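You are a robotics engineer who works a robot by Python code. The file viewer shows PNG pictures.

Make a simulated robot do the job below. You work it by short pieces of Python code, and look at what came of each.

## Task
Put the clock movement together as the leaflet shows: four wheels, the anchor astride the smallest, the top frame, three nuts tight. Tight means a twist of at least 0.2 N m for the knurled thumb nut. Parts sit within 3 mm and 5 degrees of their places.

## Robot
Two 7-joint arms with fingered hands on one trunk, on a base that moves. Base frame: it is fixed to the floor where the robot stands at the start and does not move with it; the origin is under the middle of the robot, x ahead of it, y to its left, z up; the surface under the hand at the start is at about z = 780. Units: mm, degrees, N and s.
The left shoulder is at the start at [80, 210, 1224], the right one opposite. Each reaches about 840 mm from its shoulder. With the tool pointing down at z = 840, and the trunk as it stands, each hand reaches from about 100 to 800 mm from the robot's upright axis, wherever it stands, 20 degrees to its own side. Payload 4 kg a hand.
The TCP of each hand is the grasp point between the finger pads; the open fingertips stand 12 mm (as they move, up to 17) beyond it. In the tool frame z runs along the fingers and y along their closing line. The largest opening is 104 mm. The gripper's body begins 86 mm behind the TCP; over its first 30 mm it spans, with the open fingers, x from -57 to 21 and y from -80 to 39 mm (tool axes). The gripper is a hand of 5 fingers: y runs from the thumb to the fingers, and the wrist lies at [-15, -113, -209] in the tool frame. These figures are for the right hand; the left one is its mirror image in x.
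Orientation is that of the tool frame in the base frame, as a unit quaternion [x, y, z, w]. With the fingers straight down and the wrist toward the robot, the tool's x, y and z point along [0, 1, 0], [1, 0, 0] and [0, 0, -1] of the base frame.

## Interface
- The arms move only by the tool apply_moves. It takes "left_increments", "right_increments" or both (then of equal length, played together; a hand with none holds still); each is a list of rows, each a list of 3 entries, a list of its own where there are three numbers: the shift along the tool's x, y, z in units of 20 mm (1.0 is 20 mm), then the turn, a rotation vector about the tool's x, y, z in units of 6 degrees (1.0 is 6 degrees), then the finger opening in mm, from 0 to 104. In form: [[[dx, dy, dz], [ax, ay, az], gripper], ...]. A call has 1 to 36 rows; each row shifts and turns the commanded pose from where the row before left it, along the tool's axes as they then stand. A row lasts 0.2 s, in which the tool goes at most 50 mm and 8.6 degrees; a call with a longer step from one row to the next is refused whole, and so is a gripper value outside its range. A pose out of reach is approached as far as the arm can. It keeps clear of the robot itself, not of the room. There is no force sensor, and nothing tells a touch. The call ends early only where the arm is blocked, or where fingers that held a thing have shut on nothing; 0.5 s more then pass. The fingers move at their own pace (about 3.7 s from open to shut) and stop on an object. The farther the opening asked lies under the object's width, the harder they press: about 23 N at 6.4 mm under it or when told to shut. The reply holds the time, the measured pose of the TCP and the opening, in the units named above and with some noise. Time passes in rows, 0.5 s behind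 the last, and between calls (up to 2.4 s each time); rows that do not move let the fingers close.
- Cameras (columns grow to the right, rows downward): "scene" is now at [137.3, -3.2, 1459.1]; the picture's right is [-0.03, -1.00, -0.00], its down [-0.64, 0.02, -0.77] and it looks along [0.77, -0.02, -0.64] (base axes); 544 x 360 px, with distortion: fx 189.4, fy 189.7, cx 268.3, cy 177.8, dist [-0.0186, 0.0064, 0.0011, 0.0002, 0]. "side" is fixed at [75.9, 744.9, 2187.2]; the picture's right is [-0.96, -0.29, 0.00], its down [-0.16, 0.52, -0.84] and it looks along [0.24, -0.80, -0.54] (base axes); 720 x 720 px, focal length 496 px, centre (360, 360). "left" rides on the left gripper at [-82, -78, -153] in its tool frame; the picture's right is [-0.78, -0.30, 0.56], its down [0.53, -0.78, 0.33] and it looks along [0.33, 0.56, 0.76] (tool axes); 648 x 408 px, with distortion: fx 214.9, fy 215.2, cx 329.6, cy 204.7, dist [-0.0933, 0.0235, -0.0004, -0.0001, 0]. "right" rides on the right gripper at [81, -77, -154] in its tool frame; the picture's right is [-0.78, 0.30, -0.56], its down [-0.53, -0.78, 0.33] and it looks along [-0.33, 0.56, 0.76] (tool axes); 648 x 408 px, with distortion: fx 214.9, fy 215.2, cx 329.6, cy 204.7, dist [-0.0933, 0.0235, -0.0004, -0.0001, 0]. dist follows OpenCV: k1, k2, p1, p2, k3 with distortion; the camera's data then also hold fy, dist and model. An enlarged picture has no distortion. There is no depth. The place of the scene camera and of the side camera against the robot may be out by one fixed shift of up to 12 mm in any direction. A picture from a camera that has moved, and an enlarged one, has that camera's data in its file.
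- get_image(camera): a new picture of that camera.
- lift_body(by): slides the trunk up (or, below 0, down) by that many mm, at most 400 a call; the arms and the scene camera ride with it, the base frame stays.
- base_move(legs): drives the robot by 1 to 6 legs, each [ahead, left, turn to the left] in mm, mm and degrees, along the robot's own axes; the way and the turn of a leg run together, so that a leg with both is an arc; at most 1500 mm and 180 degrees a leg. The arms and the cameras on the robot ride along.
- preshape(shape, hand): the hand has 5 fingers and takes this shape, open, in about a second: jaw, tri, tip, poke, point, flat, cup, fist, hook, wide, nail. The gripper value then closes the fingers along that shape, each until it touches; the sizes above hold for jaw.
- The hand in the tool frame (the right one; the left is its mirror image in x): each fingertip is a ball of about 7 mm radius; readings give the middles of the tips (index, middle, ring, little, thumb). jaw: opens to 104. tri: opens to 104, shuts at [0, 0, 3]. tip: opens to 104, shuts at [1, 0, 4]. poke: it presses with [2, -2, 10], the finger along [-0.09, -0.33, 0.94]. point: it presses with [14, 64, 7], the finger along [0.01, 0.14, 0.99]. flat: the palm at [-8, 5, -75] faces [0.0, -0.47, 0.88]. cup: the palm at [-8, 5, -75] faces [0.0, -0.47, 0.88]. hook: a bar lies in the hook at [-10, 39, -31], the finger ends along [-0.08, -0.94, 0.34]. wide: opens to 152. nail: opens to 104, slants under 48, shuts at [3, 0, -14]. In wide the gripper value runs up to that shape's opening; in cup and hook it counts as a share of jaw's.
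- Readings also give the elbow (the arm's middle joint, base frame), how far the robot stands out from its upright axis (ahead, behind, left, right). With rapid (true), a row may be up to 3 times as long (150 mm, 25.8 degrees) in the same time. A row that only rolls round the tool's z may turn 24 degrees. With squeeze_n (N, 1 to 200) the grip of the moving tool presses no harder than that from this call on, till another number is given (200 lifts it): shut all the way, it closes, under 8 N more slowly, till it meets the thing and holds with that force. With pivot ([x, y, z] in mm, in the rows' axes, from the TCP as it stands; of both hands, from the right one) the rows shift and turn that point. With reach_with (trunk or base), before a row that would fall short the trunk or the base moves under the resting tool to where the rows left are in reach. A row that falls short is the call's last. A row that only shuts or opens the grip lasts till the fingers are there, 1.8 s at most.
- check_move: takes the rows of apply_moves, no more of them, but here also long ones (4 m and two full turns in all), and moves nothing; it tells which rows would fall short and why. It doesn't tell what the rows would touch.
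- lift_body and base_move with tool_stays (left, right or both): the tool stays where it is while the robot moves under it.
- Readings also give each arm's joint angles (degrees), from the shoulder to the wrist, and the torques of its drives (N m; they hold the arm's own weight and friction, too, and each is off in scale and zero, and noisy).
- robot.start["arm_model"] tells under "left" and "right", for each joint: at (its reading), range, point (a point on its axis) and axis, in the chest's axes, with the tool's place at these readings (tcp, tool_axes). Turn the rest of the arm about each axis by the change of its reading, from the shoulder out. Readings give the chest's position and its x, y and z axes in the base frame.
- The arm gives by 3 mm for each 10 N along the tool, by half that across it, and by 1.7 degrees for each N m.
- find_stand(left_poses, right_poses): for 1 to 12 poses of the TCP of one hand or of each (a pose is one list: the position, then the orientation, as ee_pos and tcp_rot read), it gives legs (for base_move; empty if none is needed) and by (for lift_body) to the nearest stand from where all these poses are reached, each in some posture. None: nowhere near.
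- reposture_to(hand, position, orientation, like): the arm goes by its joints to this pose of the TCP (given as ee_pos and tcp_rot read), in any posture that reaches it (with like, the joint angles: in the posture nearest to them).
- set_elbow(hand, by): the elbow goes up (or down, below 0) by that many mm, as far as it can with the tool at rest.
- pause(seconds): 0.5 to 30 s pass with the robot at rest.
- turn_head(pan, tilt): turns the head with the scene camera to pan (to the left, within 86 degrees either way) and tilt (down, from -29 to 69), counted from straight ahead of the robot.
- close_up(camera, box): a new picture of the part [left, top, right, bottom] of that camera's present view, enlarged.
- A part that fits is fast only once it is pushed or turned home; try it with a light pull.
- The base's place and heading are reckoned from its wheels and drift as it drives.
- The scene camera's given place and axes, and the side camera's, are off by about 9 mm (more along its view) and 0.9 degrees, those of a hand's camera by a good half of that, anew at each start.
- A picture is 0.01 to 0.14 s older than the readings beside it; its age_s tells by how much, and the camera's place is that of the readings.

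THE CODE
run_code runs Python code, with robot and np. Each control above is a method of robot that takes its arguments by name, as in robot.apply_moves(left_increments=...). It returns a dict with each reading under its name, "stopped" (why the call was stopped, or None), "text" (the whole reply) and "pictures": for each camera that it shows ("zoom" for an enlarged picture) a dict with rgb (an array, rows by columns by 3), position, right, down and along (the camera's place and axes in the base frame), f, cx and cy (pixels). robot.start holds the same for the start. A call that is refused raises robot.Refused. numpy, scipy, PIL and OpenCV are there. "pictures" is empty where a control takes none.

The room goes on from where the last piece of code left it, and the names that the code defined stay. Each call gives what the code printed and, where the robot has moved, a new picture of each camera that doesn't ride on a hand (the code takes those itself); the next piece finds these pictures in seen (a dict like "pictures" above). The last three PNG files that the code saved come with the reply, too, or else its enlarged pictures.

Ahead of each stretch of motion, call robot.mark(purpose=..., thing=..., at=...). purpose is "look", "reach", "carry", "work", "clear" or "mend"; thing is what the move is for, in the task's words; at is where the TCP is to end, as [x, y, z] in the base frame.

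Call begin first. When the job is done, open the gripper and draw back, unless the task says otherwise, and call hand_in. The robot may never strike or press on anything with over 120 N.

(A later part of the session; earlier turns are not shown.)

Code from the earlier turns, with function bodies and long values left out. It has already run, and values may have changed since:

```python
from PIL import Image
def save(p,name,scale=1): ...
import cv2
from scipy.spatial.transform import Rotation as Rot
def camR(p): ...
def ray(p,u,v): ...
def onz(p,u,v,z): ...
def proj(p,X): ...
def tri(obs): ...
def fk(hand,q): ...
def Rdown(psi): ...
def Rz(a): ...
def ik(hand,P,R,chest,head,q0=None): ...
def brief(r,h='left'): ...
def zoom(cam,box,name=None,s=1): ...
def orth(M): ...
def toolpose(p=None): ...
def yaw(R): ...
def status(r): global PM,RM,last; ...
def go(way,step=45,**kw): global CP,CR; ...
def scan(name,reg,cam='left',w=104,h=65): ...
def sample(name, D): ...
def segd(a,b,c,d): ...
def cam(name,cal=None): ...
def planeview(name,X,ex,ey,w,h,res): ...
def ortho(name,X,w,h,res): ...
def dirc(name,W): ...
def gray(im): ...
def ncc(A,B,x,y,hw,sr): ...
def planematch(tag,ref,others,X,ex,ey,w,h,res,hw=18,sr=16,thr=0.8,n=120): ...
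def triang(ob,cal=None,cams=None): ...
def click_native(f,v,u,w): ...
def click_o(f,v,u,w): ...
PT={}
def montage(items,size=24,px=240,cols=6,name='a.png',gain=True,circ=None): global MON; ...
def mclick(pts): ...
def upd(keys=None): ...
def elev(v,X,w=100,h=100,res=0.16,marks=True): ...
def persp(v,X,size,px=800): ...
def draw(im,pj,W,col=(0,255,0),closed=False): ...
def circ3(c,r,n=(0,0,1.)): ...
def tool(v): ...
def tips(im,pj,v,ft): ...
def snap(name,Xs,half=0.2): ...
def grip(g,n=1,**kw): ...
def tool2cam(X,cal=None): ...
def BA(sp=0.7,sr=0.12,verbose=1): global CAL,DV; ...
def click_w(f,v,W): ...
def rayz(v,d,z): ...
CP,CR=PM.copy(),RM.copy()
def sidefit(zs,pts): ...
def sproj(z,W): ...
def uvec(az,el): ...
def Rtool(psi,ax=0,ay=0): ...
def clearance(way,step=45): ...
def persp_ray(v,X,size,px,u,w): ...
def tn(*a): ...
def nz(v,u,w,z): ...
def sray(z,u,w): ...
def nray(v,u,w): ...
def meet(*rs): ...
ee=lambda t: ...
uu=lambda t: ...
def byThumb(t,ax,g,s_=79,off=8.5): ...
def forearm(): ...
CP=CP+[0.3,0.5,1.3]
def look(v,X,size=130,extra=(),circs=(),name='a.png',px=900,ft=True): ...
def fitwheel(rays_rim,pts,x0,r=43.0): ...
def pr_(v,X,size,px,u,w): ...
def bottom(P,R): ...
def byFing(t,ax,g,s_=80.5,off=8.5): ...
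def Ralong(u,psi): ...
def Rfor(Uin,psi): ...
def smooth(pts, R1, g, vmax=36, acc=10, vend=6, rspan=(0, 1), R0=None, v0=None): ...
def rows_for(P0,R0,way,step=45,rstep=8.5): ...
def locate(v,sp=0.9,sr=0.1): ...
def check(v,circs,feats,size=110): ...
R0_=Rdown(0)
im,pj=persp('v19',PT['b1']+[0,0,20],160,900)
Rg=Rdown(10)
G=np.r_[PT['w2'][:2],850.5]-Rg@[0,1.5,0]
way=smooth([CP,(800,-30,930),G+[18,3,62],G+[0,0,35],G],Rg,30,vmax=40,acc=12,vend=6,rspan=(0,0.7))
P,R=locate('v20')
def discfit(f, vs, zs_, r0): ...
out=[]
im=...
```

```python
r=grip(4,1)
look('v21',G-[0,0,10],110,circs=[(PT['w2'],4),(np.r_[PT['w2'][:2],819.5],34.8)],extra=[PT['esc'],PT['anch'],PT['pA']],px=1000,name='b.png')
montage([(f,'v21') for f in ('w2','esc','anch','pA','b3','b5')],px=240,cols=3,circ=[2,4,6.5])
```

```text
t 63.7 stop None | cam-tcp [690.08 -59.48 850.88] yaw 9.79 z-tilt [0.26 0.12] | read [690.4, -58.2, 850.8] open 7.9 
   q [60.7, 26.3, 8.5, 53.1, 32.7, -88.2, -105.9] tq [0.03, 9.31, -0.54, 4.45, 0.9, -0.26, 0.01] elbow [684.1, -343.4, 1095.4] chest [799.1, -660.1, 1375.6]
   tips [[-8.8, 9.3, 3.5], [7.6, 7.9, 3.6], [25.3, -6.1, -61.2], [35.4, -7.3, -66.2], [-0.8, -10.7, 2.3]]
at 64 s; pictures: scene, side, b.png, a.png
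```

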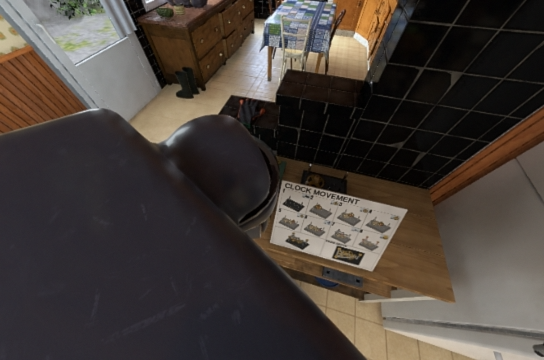

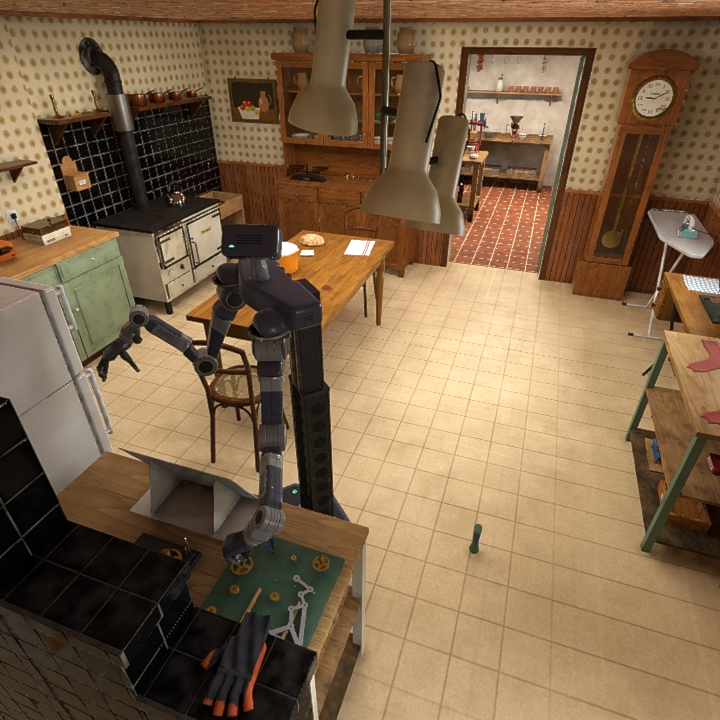

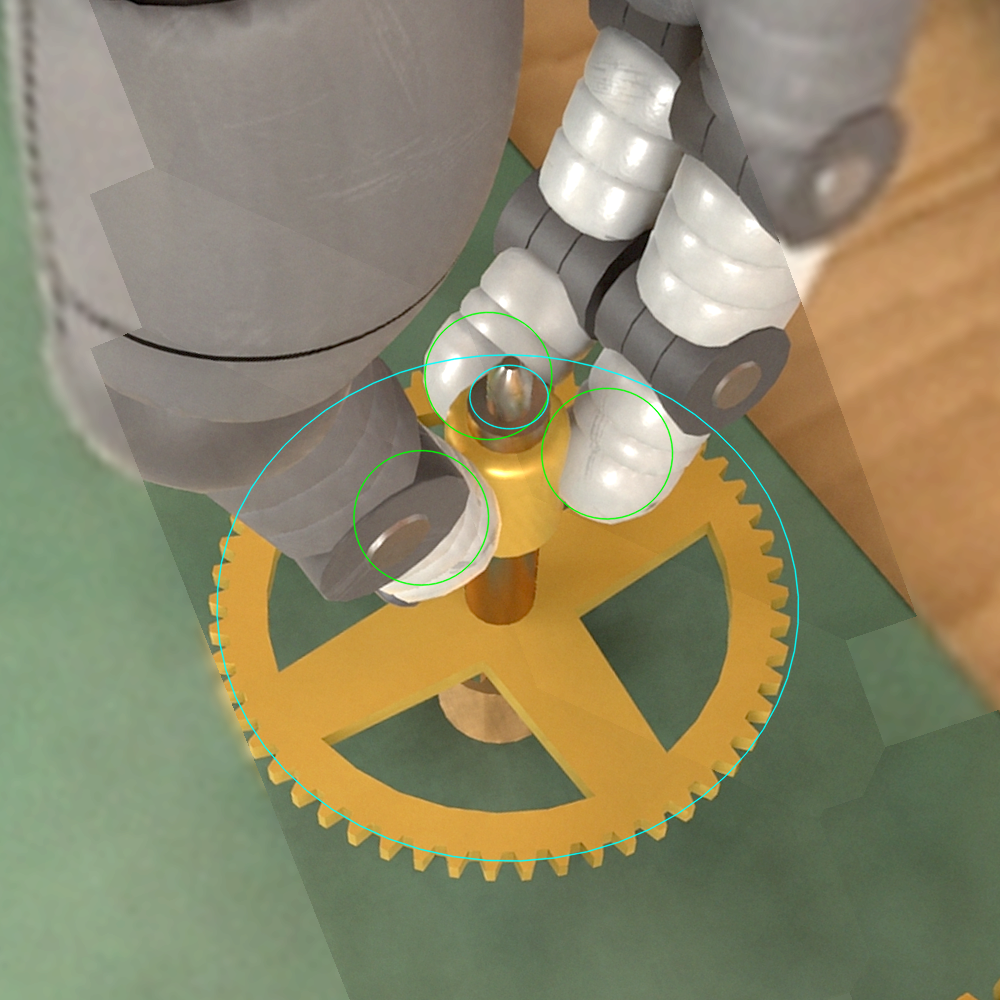

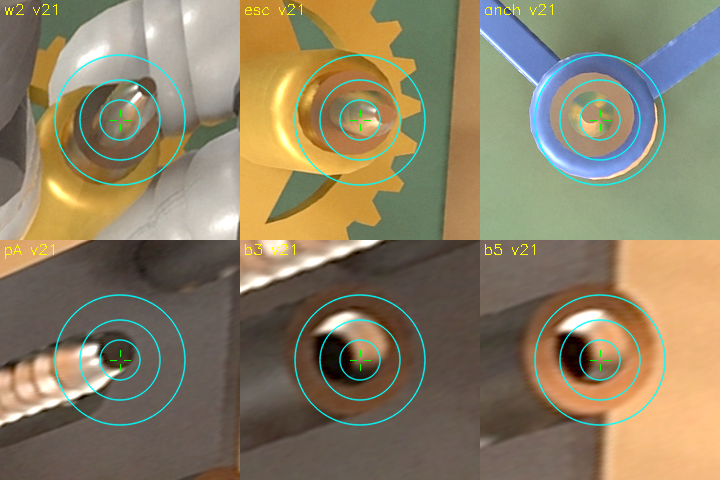

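```python
mclick([(353,111),(592,115),(118,352),(351,350),(589,350)])
P,R=locate('v21')
def mray(u,w):
    px=MON['px'];f,v,X=MON['items'][int(w//px)*MON['cols']+int(u//px)];W=X+np.array([u%px-px/2,-(w%px-px/2),0])*MON['size']/px
    o,R=MON['cams'][v];d=(W-o)@R;return d/np.linalg.norm(d)
top=rayz('v21',mray(115,126),858.8);bot=np.r_[PT['w2'][:2],807.2]
Sin=R.T@(bot-P);Uin=R.T@(top-bot);Uin/=np.linalg.norm(Uin);print(Sin,Uin,R.T@(top-P))
Rp=Rfor(Uin,4);Pp=PT['b2']-Rp@Sin;off=3.5*uvec(21,0)
way=smooth([CP,CP+[0,0,16],CP+[0,0,30],CP+[25,8,80],(830,-15,962),Pp+[-30,0,96],Pp+off+[0,0,66],Pp+off+[0,0,16]],Rp,4,vmax=28,acc=5,vend=3,rspan=(0.1,0.75))
o=clearance(way+[(Pp,Rp,4)])
if max(a[2] for a in o)==0:
    robot.mark(purpose='carry',thing='second wheel',at=Pp.tolist())
    r=go(way);print(forearm(),r['left_fingertips'])
    check('v22',[(12.2,34.8),(51.7,4)],('b2','b3','b4','b5','pA','pB','pC','t1'))
```

```text
locate v21 [-0.07 -0.05 -0.04] [ 0.64 -0.46 -0.25] {'anch': 1.5, 'esc': 2.2, 'pA': 1.4, 'b3': 0.3, 'b5': 0.4}
[-0.58  0.82 43.38] [-0.03 -0.   -1.  ] [-2.35  0.76 -8.22]
21 rows; min forearm 97 min cam 116 max ik err 0 min elbow angle 20
t 68.2 stop None | cam-tcp [965.24  11.63 879.01] yaw 4.22 z-tilt [ 0.37 -1.92] | read [965.9, 12.7, 877.5] open 5.7 
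   q [29.3, 47.2, 3.2, 25.9, 36.8, -66.2, -83.8] tq [-0.11, 13.19, -0.34, 4.93, 0.88, -0.02, 0.05] elbow [771.2, -258.5, 1158.4] chest [799.5, -659.7, 1376.0]
   cmd [966.16  10.56 878.29] err [-0.92  1.06  0.72]
98 [[-8.8, 9.3, 3.5], [9.6, 6.8, 3.8], [25.3, -5.7, -62.2], [35.5, -7.2, -67.8], [0.0, -12.7, 3.0]]
at 68 s; pictures: scene, side, b.png, a.png
```

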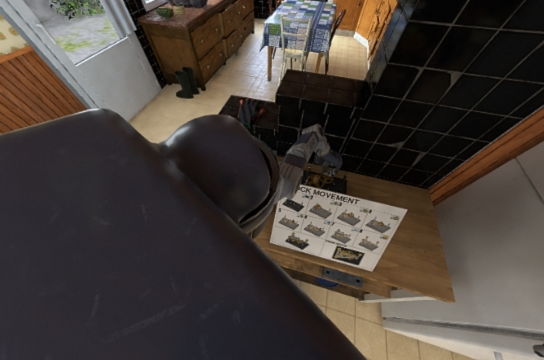

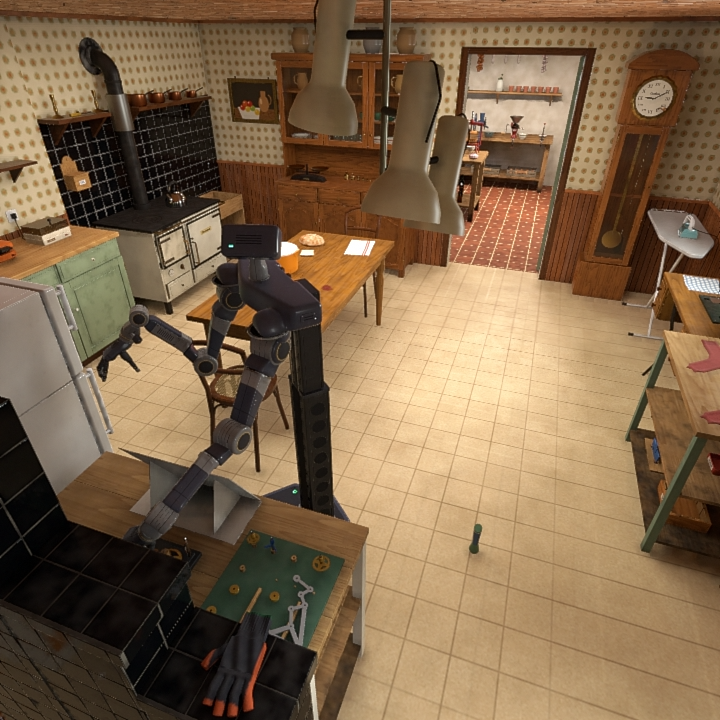

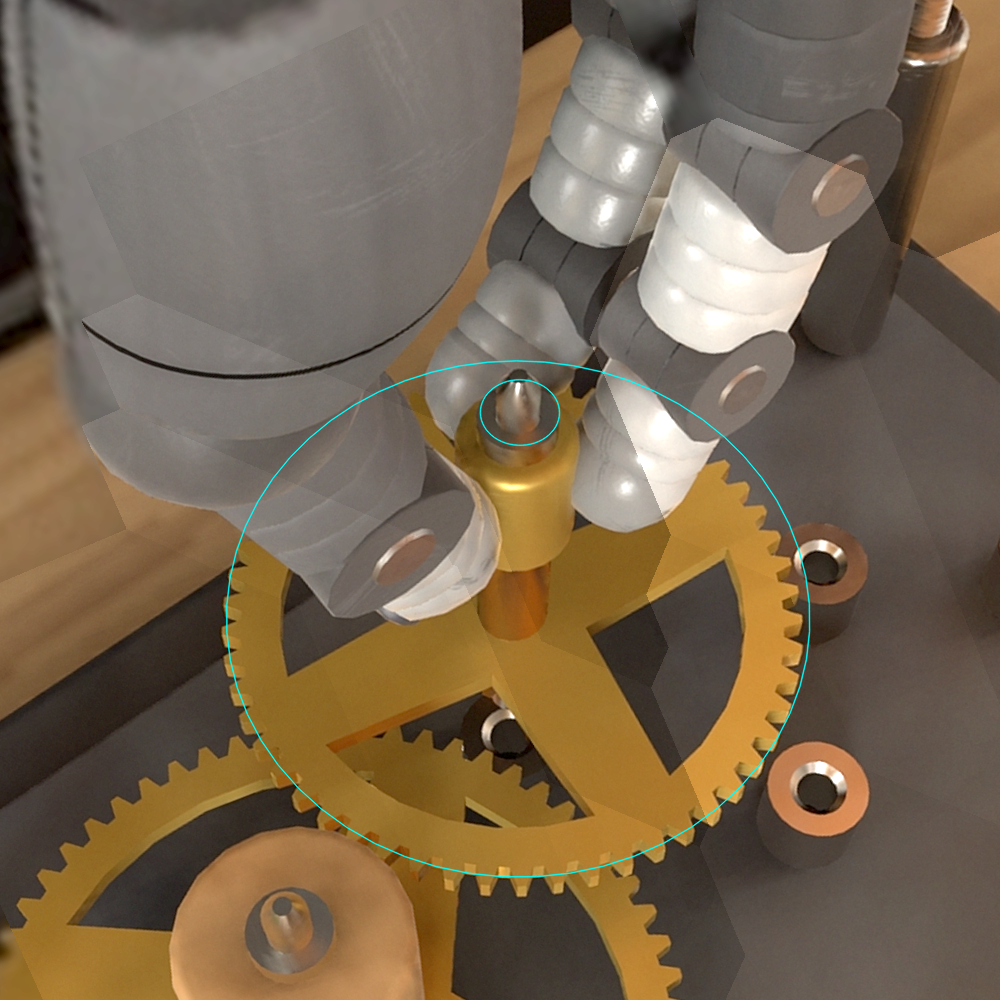

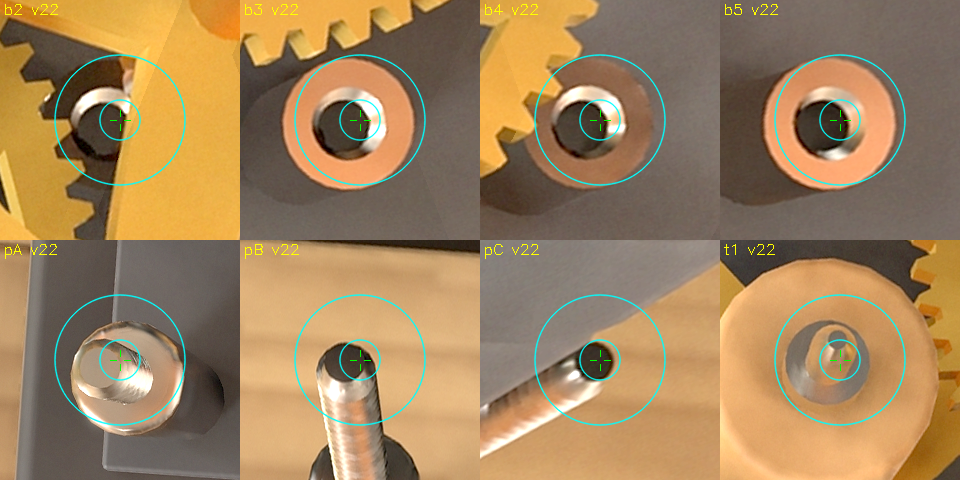

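```python
mclick([(107,124),(349,123),(588,123),(829,123),(98,367),(343,364),(594,361)])
P,R=locate('v22');print('great top',rayz('v22',mray(828,362),PT['t1'][2])-PT['t1'])
Sin=Sin+[0.45,-0.45,0];err=PT['b2']-(P+R@Sin);print('to seat',err,'tilt',np.degrees((R@Uin)[:2]))
robot.mark(purpose='carry',thing='second wheel',at=(CP+err).tolist())
r=go([(CP+np.r_[err[:2],-2],CR,4,3),(CP+err-[0,0,1.0],CR,4,3)])
check('v23',[(12.2,34.8),(51.7,4)],('b3','b4','b5','pA','pB','pC','t1'));print(r['left_fingertips'])
```

```text
locate v22 [-0.06  0.14  0.02] [ 2.21  0.87 -0.63] {'pA': 2.7, 'pB': 2.4, 'b2': 0.8, 'b3': 1.8, 'b4': 0.6, 'b5': 1.2, 'pC': 0.4}
great top [0.5  0.25 0.  ]
to seat [ -3.82  -3.43 -15.81] tilt [-0.16  0.02]
t 70.1 stop None | cam-tcp [963.14   8.69 864.96] yaw 4.14 z-tilt [ 0.4  -1.64] | read [963.2, 10.7, 864.6] open 5.6 
   q [29.6, 47.5, 3.7, 22.5, 37.4, -63.8, -86.5] tq [-0.25, 11.08, -0.61, 3.33, 0.39, 0.07, -0.04] elbow [771.4, -256.9, 1157.4] chest [799.6, -660.1, 1376.1]
   cmd [962.34   7.13 861.48] err [0.8  1.56 3.48]
[[-8.8, 9.3, 3.5], [9.0, 5.7, 4.0], [25.6, -4.6, -62.4], [37.6, -7.1, -66.9], [0.6, -11.7, 1.4]]
at 70 s; pictures: scene, side, b.png, a.png
```

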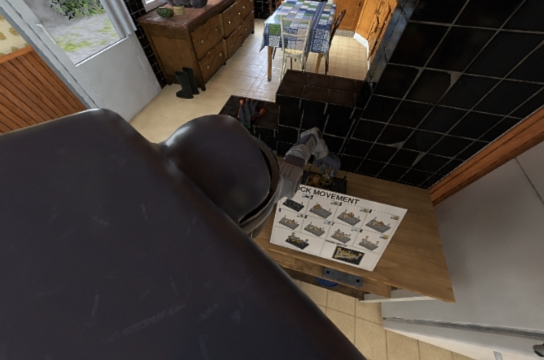

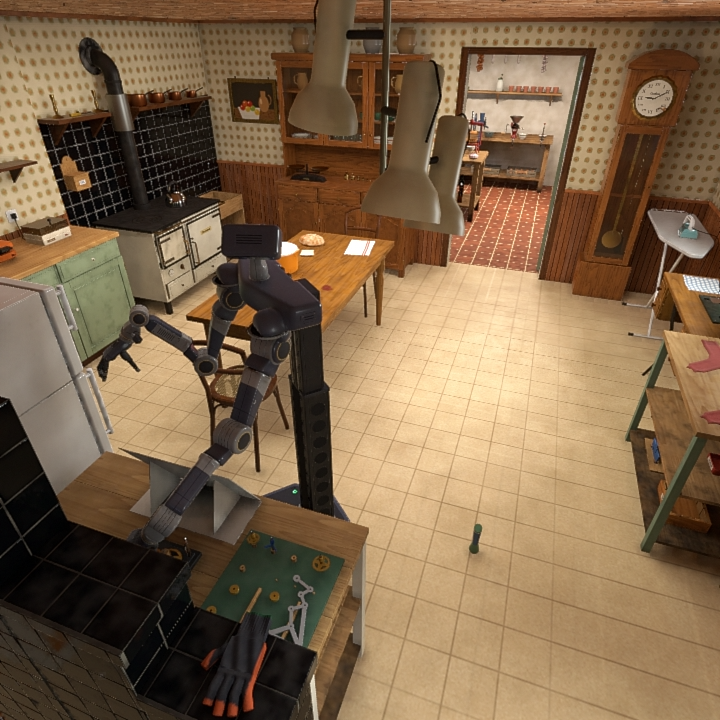

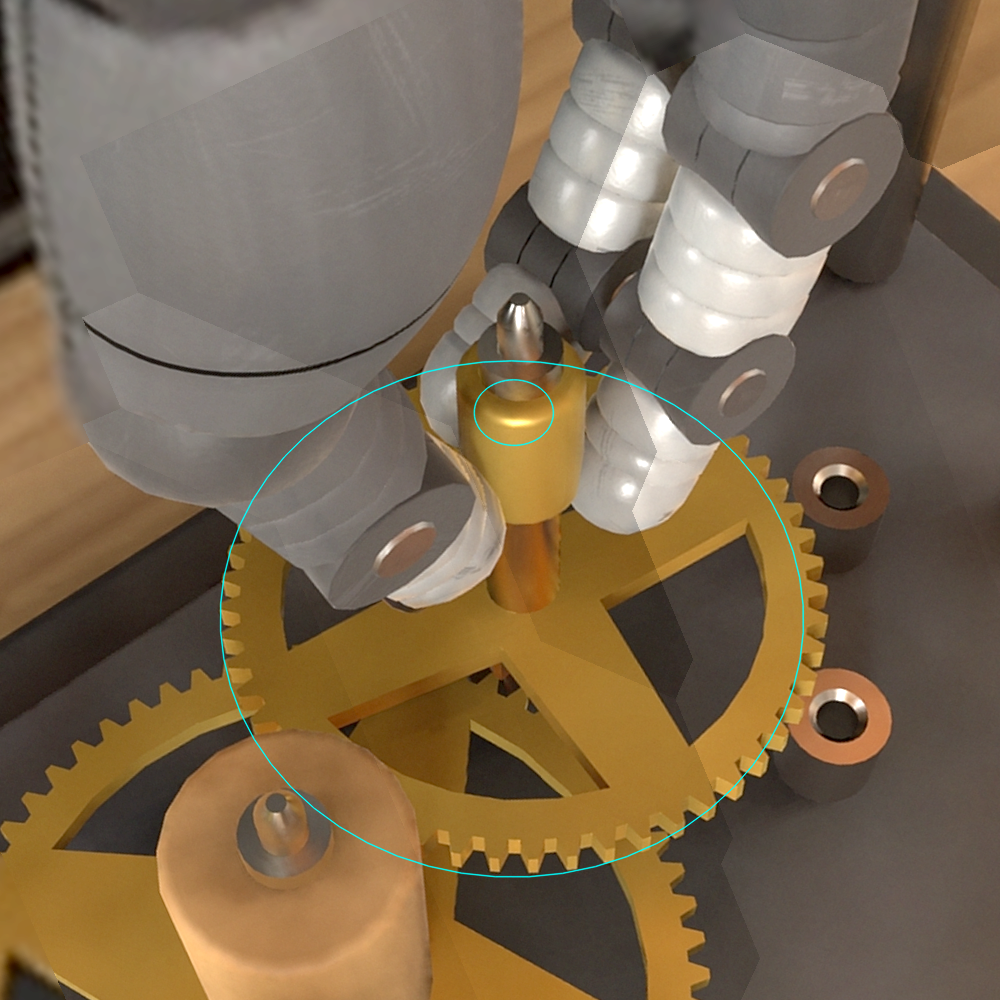

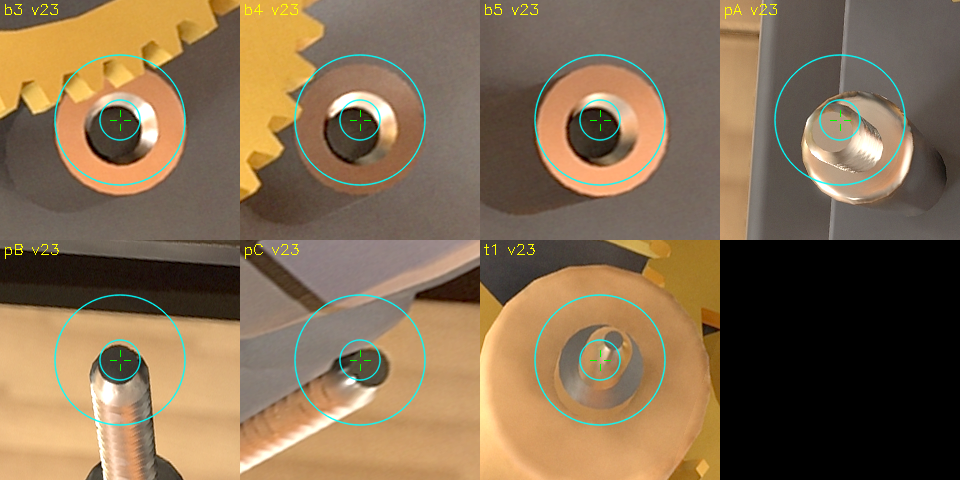

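```python
mclick([(121,129),(361,129),(602,129),(833,124),(121,365),(370,369)])
X23=PM-[0,0,10]
cl=[(738,436),(768,474),(818,545),(827,608),(813,675),(784,735),(735,786),(674,821),(604,843),(530,852),(455,845),(262,725),(226,645),(224,580),(243,535),(519,298),(520,347)]
rays=[persp_ray('v23',X23,110,1000,*q) for q in cl]
P,R=locate('v23');o,Rc=cam('v23');rays=[(o,Rc@d) for d in rays]
x=fitwheel(rays[:-2],[(rays[-2],46.2),(rays[-1],39.5)],[964,7,840,100,87],r=34.8)
u=uvec(*x[3:5]);print('lower shoulder rel bush',x[:3]-12.2*u-PT['b2'],'tip',x[:3]-22.2*u-PT['b2'],'top',x[:3]+39.5*u-PT['b2'],'hand',P-CP)
print('great top',rayz('v23',mray(598,367),PT['t1'][2])-PT['t1'])
ims=[persp(v,X,30,600)[0] for v,X in (('v23',PT['b2']+[0,0,5]),('v22',PT['b2']+[0,0,8]),('v21',np.r_[PT['w2'][:2],808]))]
Image.fromarray(np.hstack(ims)).save('a.png')
uv=proj(seen['scene'],PT['b2']+[0,0,20]);zs2=zoom('scene',[uv[0]-25,uv[1]-17,uv[0]+25,uv[1]+17],'b.png',2)
```

```text
locate v23 [-0.02  0.14  0.27] [ 0.89  0.61 -0.24] {'pA': 2.0, 'pB': 2.3, 'b3': 0.5, 'b4': 0.8, 'b5': 1.3, 'pC': 1.8}
[963.6    5.68 839.57  55.15  81.64] [ 0.36  0.53  0.32  0.11  0.26  0.13  0.17  0.14  0.15  0.14  0.19  0.29  0.18  0.45  0.19  0.04 -0.09 -0.03  0.05 -0.09 -0.02]
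lower shoulder rel bush [-1.22 -3.08  8.55] tip [-2.05 -4.27 -1.35] top [ 3.08  3.09 59.7 ] hand [0.92 2.46 3.04]
great top [-0.   -0.15  0.  ]
at 70 s; pictures: a.png, b.png
```

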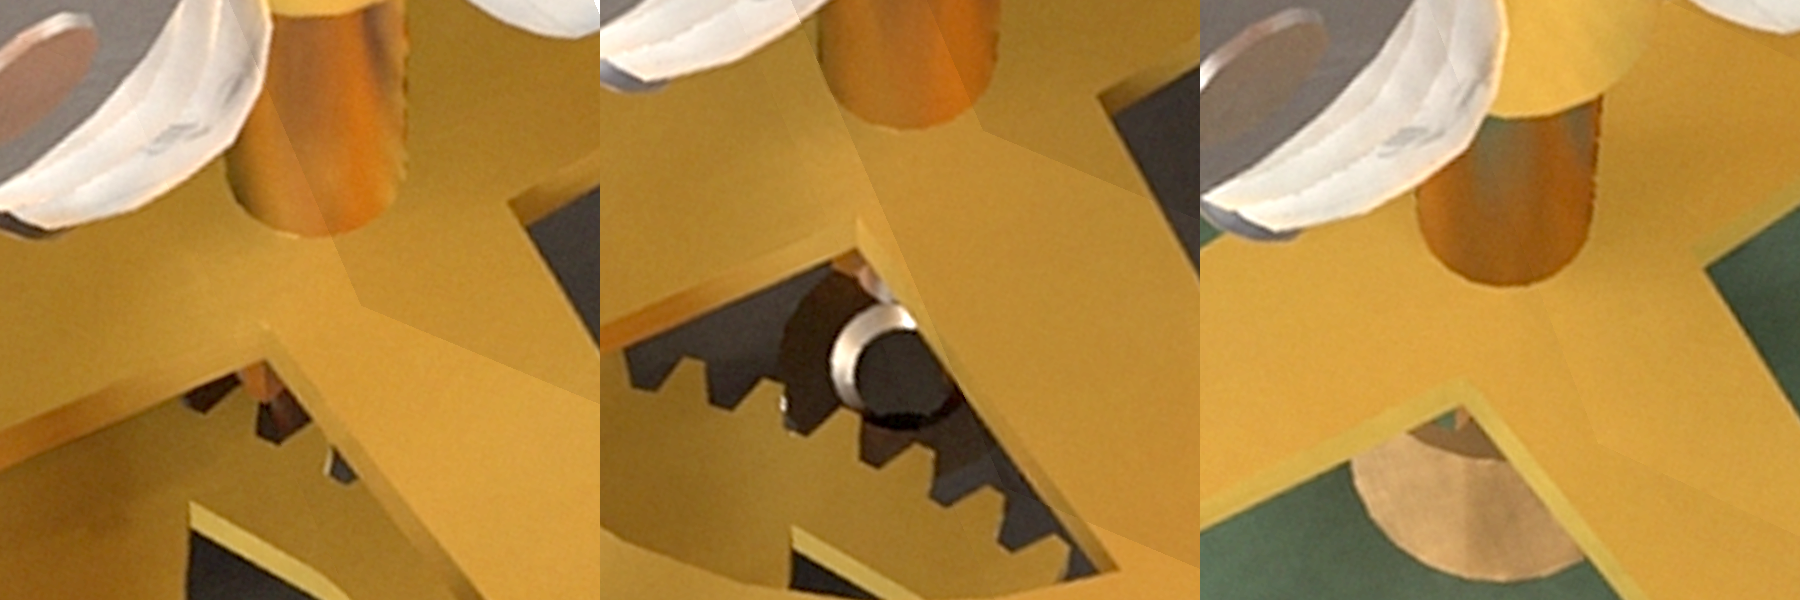

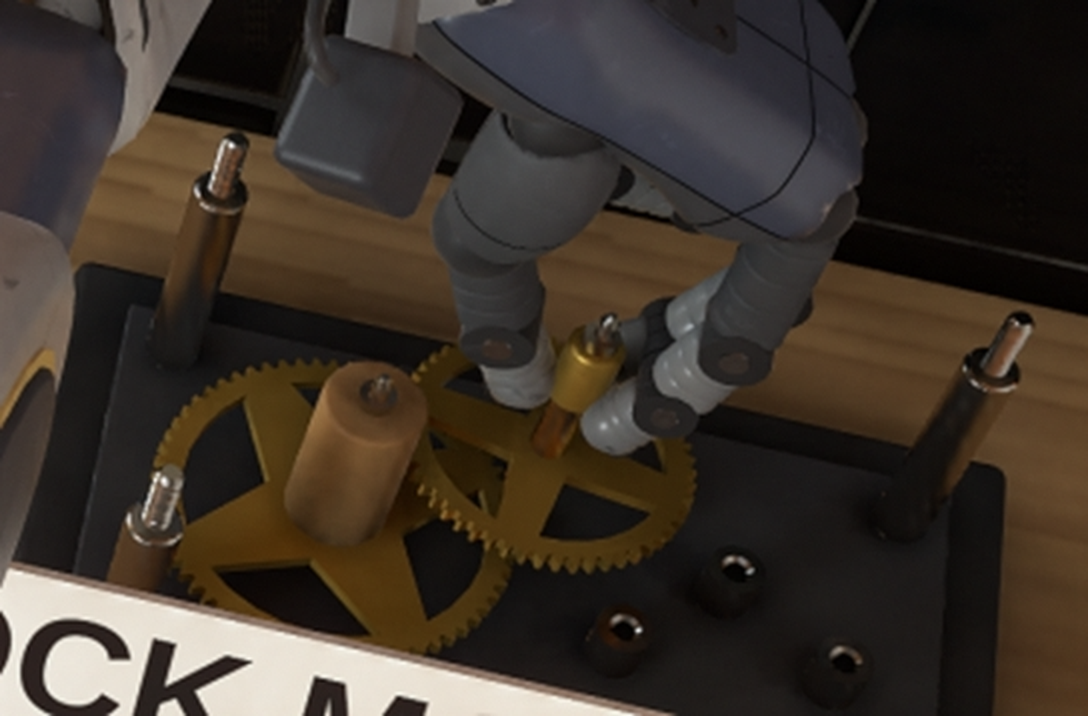

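```python
Uin=R.T@u;Sin=R.T@(x[:3]-12.2*u-P);print(Sin,Uin)
robot.mark(purpose='mend',thing='second wheel',at=(CP+[1.5,1,6.5]).tolist())
r=go([(CP+[1.5,1,6.5],CR,4,2.5)])
check('v24',[(12.2,34.8),(51.7,4)],('b3','b4','b5','pA','pB','pC','t1'));print(r['left_fingertips'])
```

```text
[-4.21 -1.18 37.15] [ 0.08  0.09 -0.99]
t 71.2 stop None | cam-tcp [963.68   8.16 867.13] yaw 4.06 z-tilt [ 0.37 -1.91] | read [963.7, 9.9, 868.7] open 3.1 
   q [29.5, 47.0, 3.5, 24.2, 37.1, -64.9, -85.4] tq [-0.01, 13.4, -0.38, 4.82, 0.93, 0.04, 0.01] elbow [770.7, -259.1, 1156.3] chest [800.3, -660.1, 1374.4]
   cmd [963.84   8.13 867.98] err [-0.17  0.03 -0.85]
[[-9.1, 10.0, 4.6], [9.0, 5.7, 4.0], [24.9, -6.7, -62.9], [35.5, -6.9, -67.6], [-0.2, -12.1, 3.6]]
at 71 s; pictures: scene, side, b.png, a.png
```

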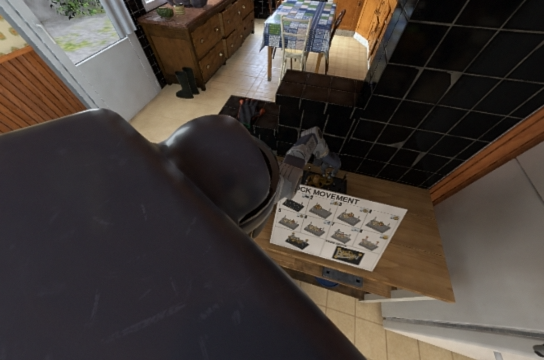

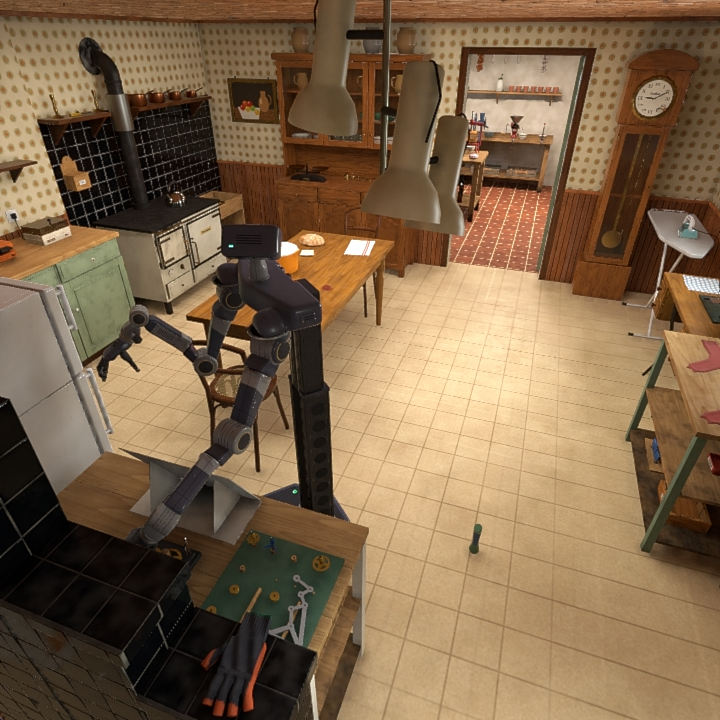

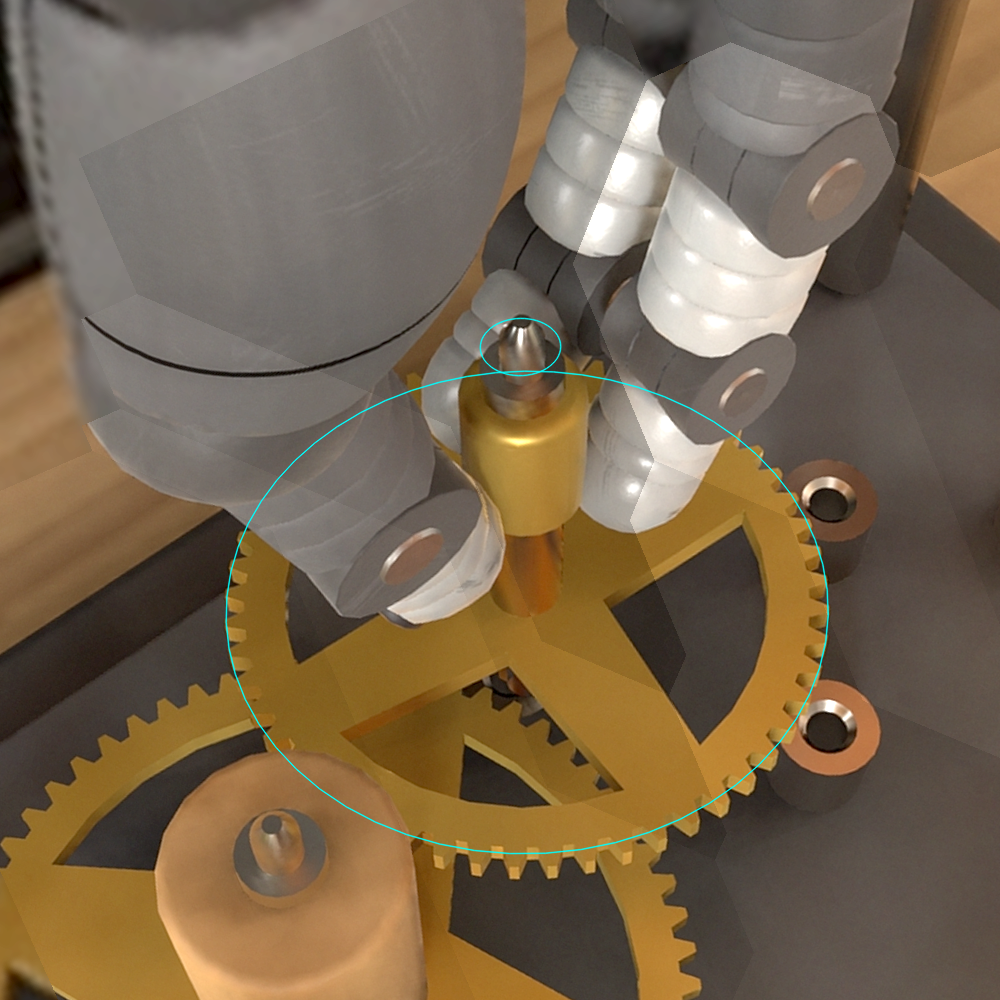

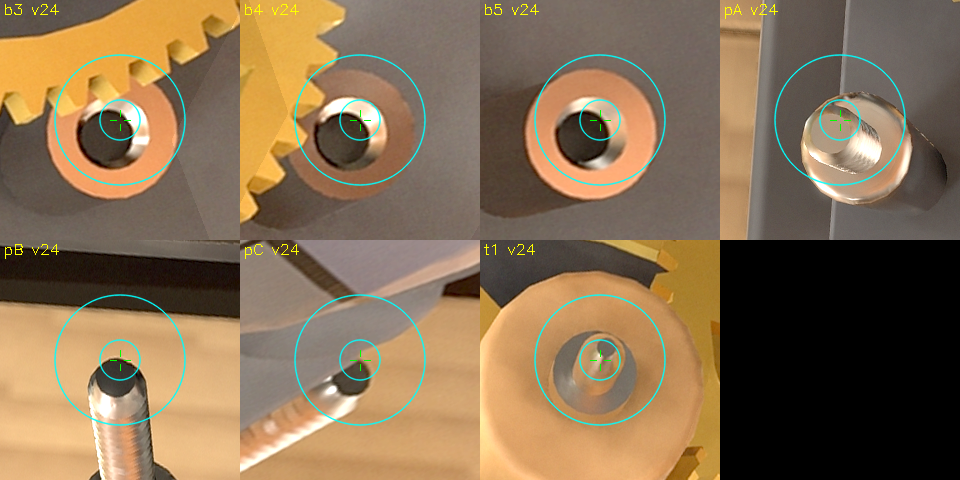

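```python
mclick([(112,134),(351,134),(591,134),(830,128),(117,378),(351,378)])
X23=PM-[0,0,10]
cl=[(761,448),(788,486),(816,560),(826,624),(808,691),(781,738),(748,778),(692,820),(627,846),(552,860),(476,854),(266,740),(230,657),(228,595),(239,533),(521,320),(523,372)]
rays=[persp_ray('v24',X23,110,1000,*q) for q in cl]
P,R=locate('v24');o,Rc=cam('v24');rays=[(o,Rc@d) for d in rays]
x=fitwheel(rays[:-2],[(rays[-2],46.2),(rays[-1],39.5)],[964,7,840,100,87],r=34.8)
u=uvec(*x[3:5]);print('lower shoulder rel bush',x[:3]-12.2*u-PT['b2'],'tip',x[:3]-22.2*u-PT['b2'],'top',x[:3]+39.5*u-PT['b2'],'hand',P-CP)
print('great top',rayz('v24',mray(595,373),PT['t1'][2])-PT['t1'])
im,pj=persp('v24',x[:3]+[0,0,5],85,1200)
for a,rr in [(0,34.8),(0,4),(39.5,4),(-12.2,4),(-22.2,1),(-11,7.5)]: draw(im,pj,circ3(x[:3]+a*u,rr,u),(0,255,255))
draw(im,pj,circ3(PT['b2'],3.85));draw(im,pj,circ3(PT['b1']+[0,0,6.7],42.4))
Image.fromarray(im).save('a.png')
zs2=zoom('scene',[uv[0]-25,uv[1]-17,uv[0]+25,uv[1]+17],'b.png',2)
```

```text
locate v24 [0.03 0.17 0.22] [1.41 0.78 0.83] {'pA': 2.2, 'pB': 2.6, 'b3': 0.6, 'b4': 0.9, 'b5': 1.0, 'pC': 1.3}
[964.86   5.76 842.55  59.05  86.  ] [ 0.26  0.06  0.43  0.22  0.03  0.12  0.09  0.18  0.05  0.08  0.48  0.26  0.11  0.27  0.06 -0.2   0.16 -0.02  0.4  -0.24  0.07]
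lower shoulder rel bush [ 0.62 -2.27 11.43] tip [ 0.26 -2.86  1.45] top [ 2.47  0.83 63.  ] hand [ 0.46  1.18 -0.18]
great top [ 0.35 -0.05  0.  ]
at 71 s; pictures: a.png, b.png
```

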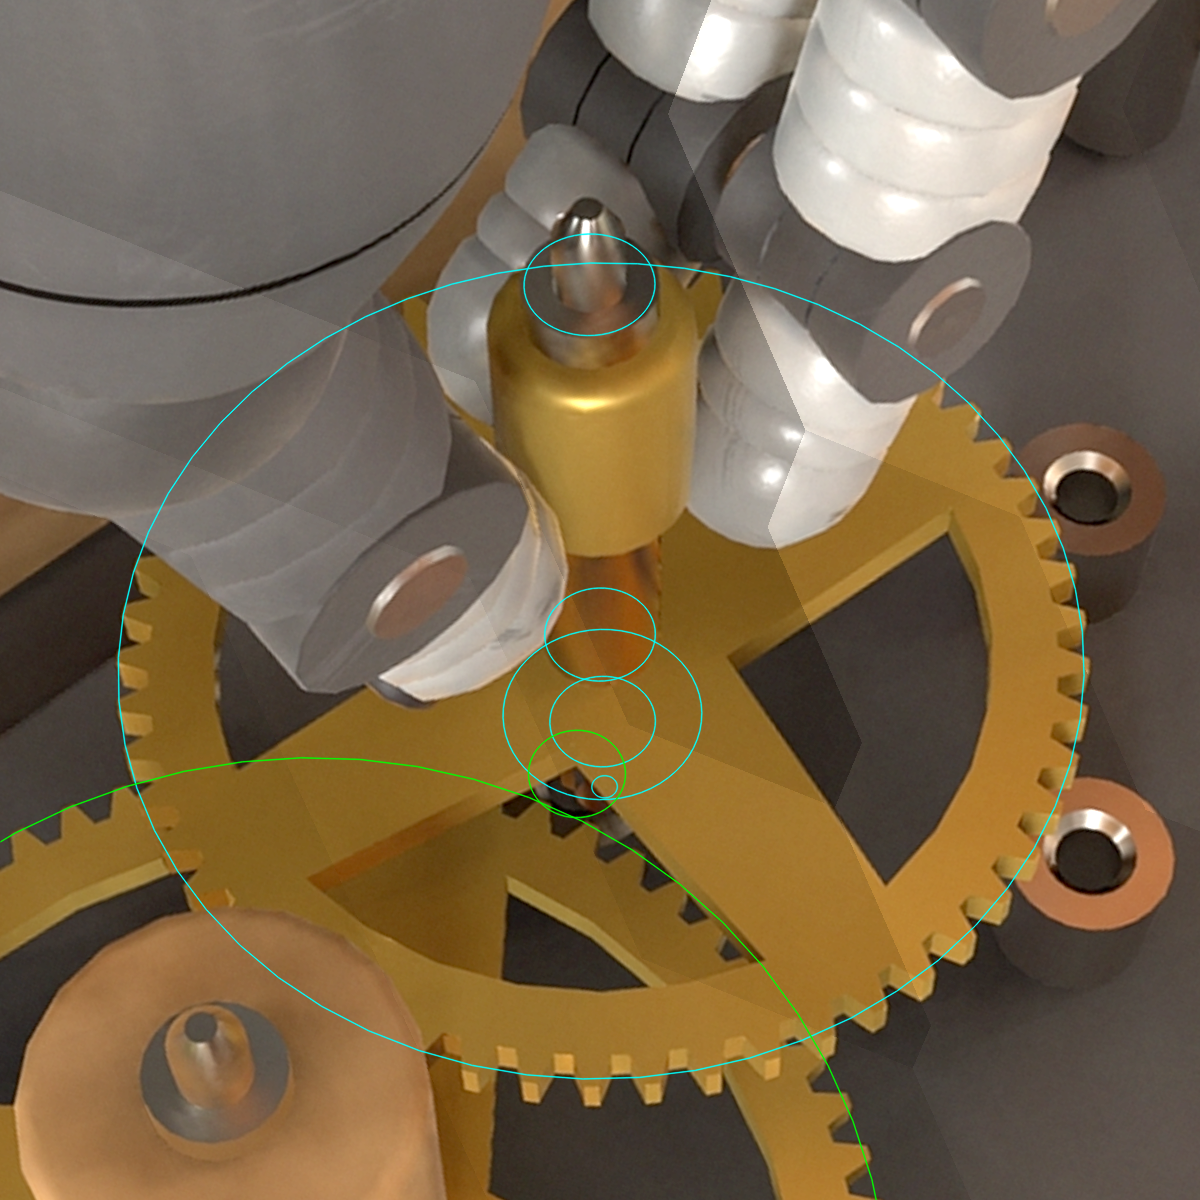

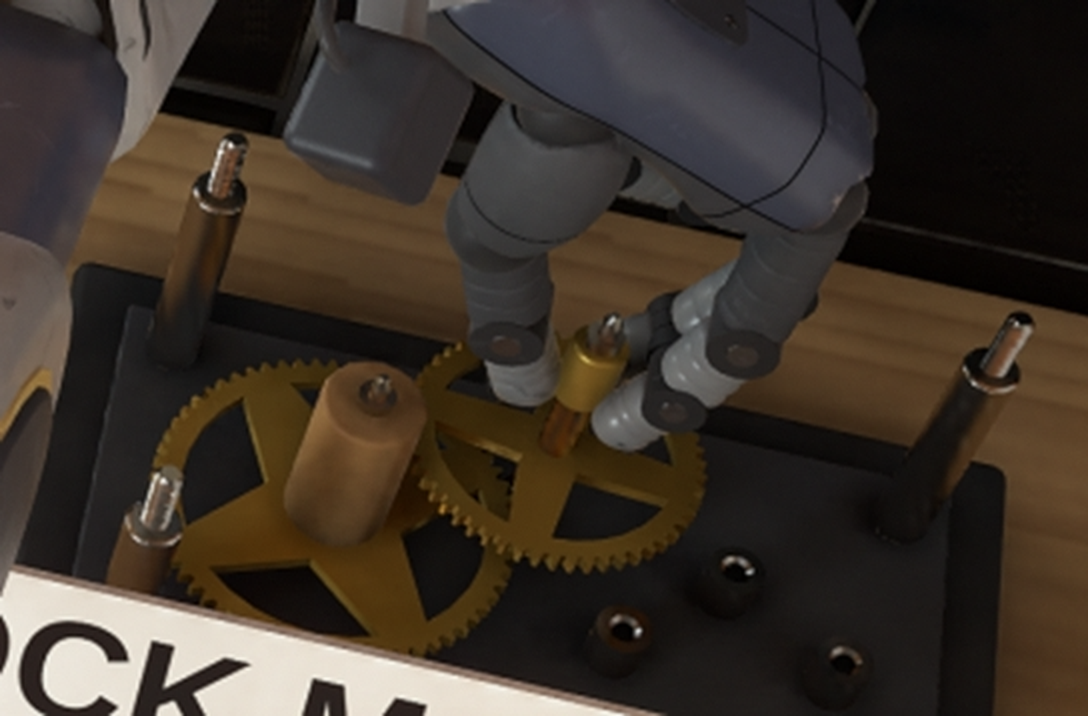

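```python
d=x[:3]-o;d/=np.linalg.norm(d)
Uin=R.T@u;Sin=R.T@(x[:3]-0.8*d-12.2*u-P)
Rp=Rfor(Uin,4);Pp=PT['b2']-Rp@Sin;bias=P-CP
robot.mark(purpose='mend',thing='second wheel',at=(Pp-bias).tolist())
r=go([((CP+Pp-bias+[0,0,12.5])/2,CR@Rot.from_rotvec(Rot.from_matrix(CR.T@Rp).as_rotvec()/2).as_matrix(),4),(Pp-bias+[0,0,12.5],Rp,4)])
check('v25',[(12.2,34.8),(51.7,4)],('b3','b4','b5','pA','pB','pC','t1'));print(r['left_fingertips'])
```

```text
t 72.1 stop None | cam-tcp [961.8    8.67 868.52] yaw 3.98 z-tilt [2.35 1.51] | read [961.4, 9.3, 867.8] open 5.7 
   q [29.6, 42.6, 4.3, 30.9, 38.5, -64.4, -87.5] tq [-0.09, 13.46, -0.28, 4.68, 0.98, 0.17, -0.01] elbow [765.4, -276.7, 1140.5] chest [800.1, -660.3, 1374.4]
   cmd [962.18   8.47 868.54] err [-0.38  0.21 -0.02]
[[-8.3, 9.9, 3.6], [8.8, 6.9, 4.4], [25.4, -6.5, -58.3], [36.0, -7.5, -63.7], [-0.2, -12.6, 4.0]]
at 72 s; pictures: scene, side, b.png, a.png
```

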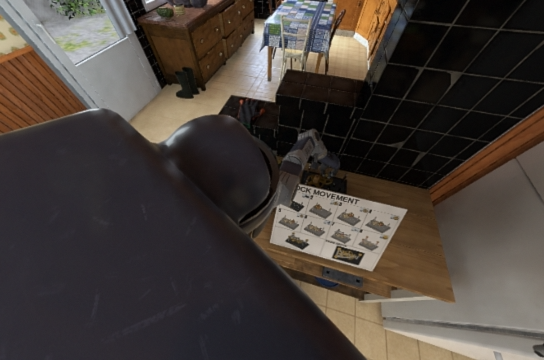

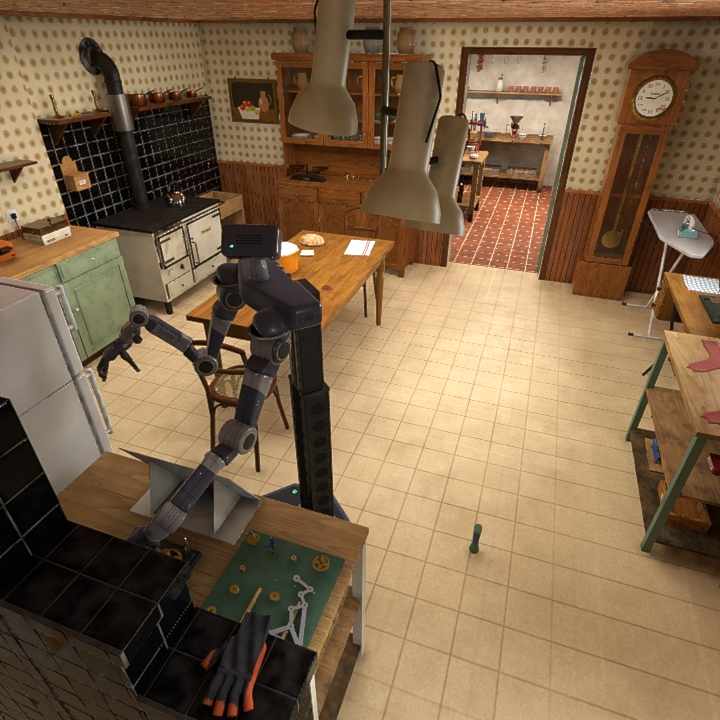

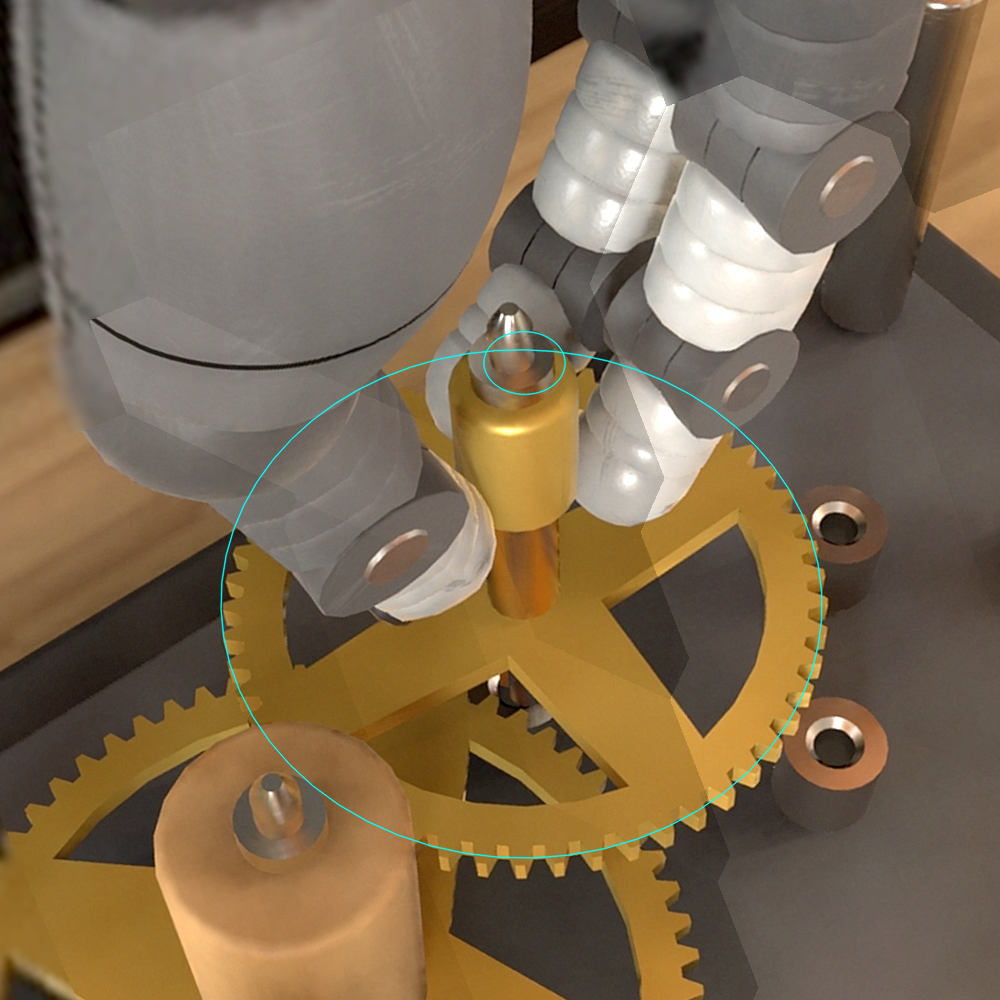

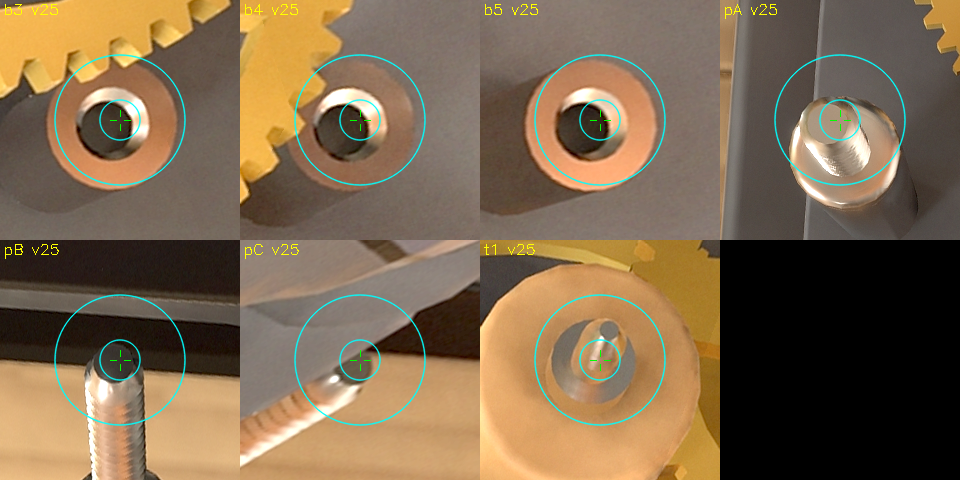

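```python
mclick([(112,124),(351,124),(591,124),(824,121),(115,363),(353,365)])
X23=PM-[0,0,10]
cl=[(757,447),(784,486),(813,560),(824,624),(806,692),(781,738),(748,779),(692,820),(627,846),(552,860),(476,854),(230,665),(225,600),(234,556),(509,308),(511,363)]
rays=[persp_ray('v25',X23,110,1000,*q) for q in cl]
P,R=locate('v25');o,Rc=cam('v25');rays=[(o,Rc@d) for d in rays]
x=fitwheel(rays[:-2],[(rays[-2],46.2),(rays[-1],39.5)],[964,7,840,100,87],r=34.8)
u=uvec(*x[3:5]);print('lower shoulder rel bush',x[:3]-12.2*u-PT['b2'],'tip',x[:3]-22.2*u-PT['b2'],'top',x[:3]+39.5*u-PT['b2'],'hand',P-CP)
print('great top',rayz('v25',mray(593,361),PT['t1'][2])-PT['t1'])
im,pj=persp('v25',x[:3]+[0,0,5],85,1200)
for a,rr in [(0,34.8),(0,4),(39.5,4),(-22.2,1)]: draw(im,pj,circ3(x[:3]+a*u,rr,u),(0,255,255))
draw(im,pj,circ3(PT['b2'],3.85))
Image.fromarray(im).save('a.png')
zs2=zoom('scene',[uv[0]-25,uv[1]-17,uv[0]+25,uv[1]+17],'b.png',2)
```

```text
locate v25 [-0.03  0.12  0.23] [1.69 0.15 0.12] {'pA': 3.6, 'pB': 4.3, 'b3': 1.3, 'b4': 0.7, 'b5': 1.3, 'pC': 0.4}
[963.57   5.91 843.22  87.6   86.77] [ 0.48  0.15  0.65  0.03  0.12  0.11  0.33  0.35  0.18  0.1   0.44  0.05  0.06  0.17 -0.36  0.26 -0.04  0.21 -0.28 -0.05]
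lower shoulder rel bush [-0.26 -2.08 12.09] tip [-0.28 -2.64  2.11] top [-0.14  0.83 63.71] hand [ 0.64  0.59 -0.1 ]
great top [0.41 0.12 0.  ]
at 72 s; pictures: a.png, b.png
```

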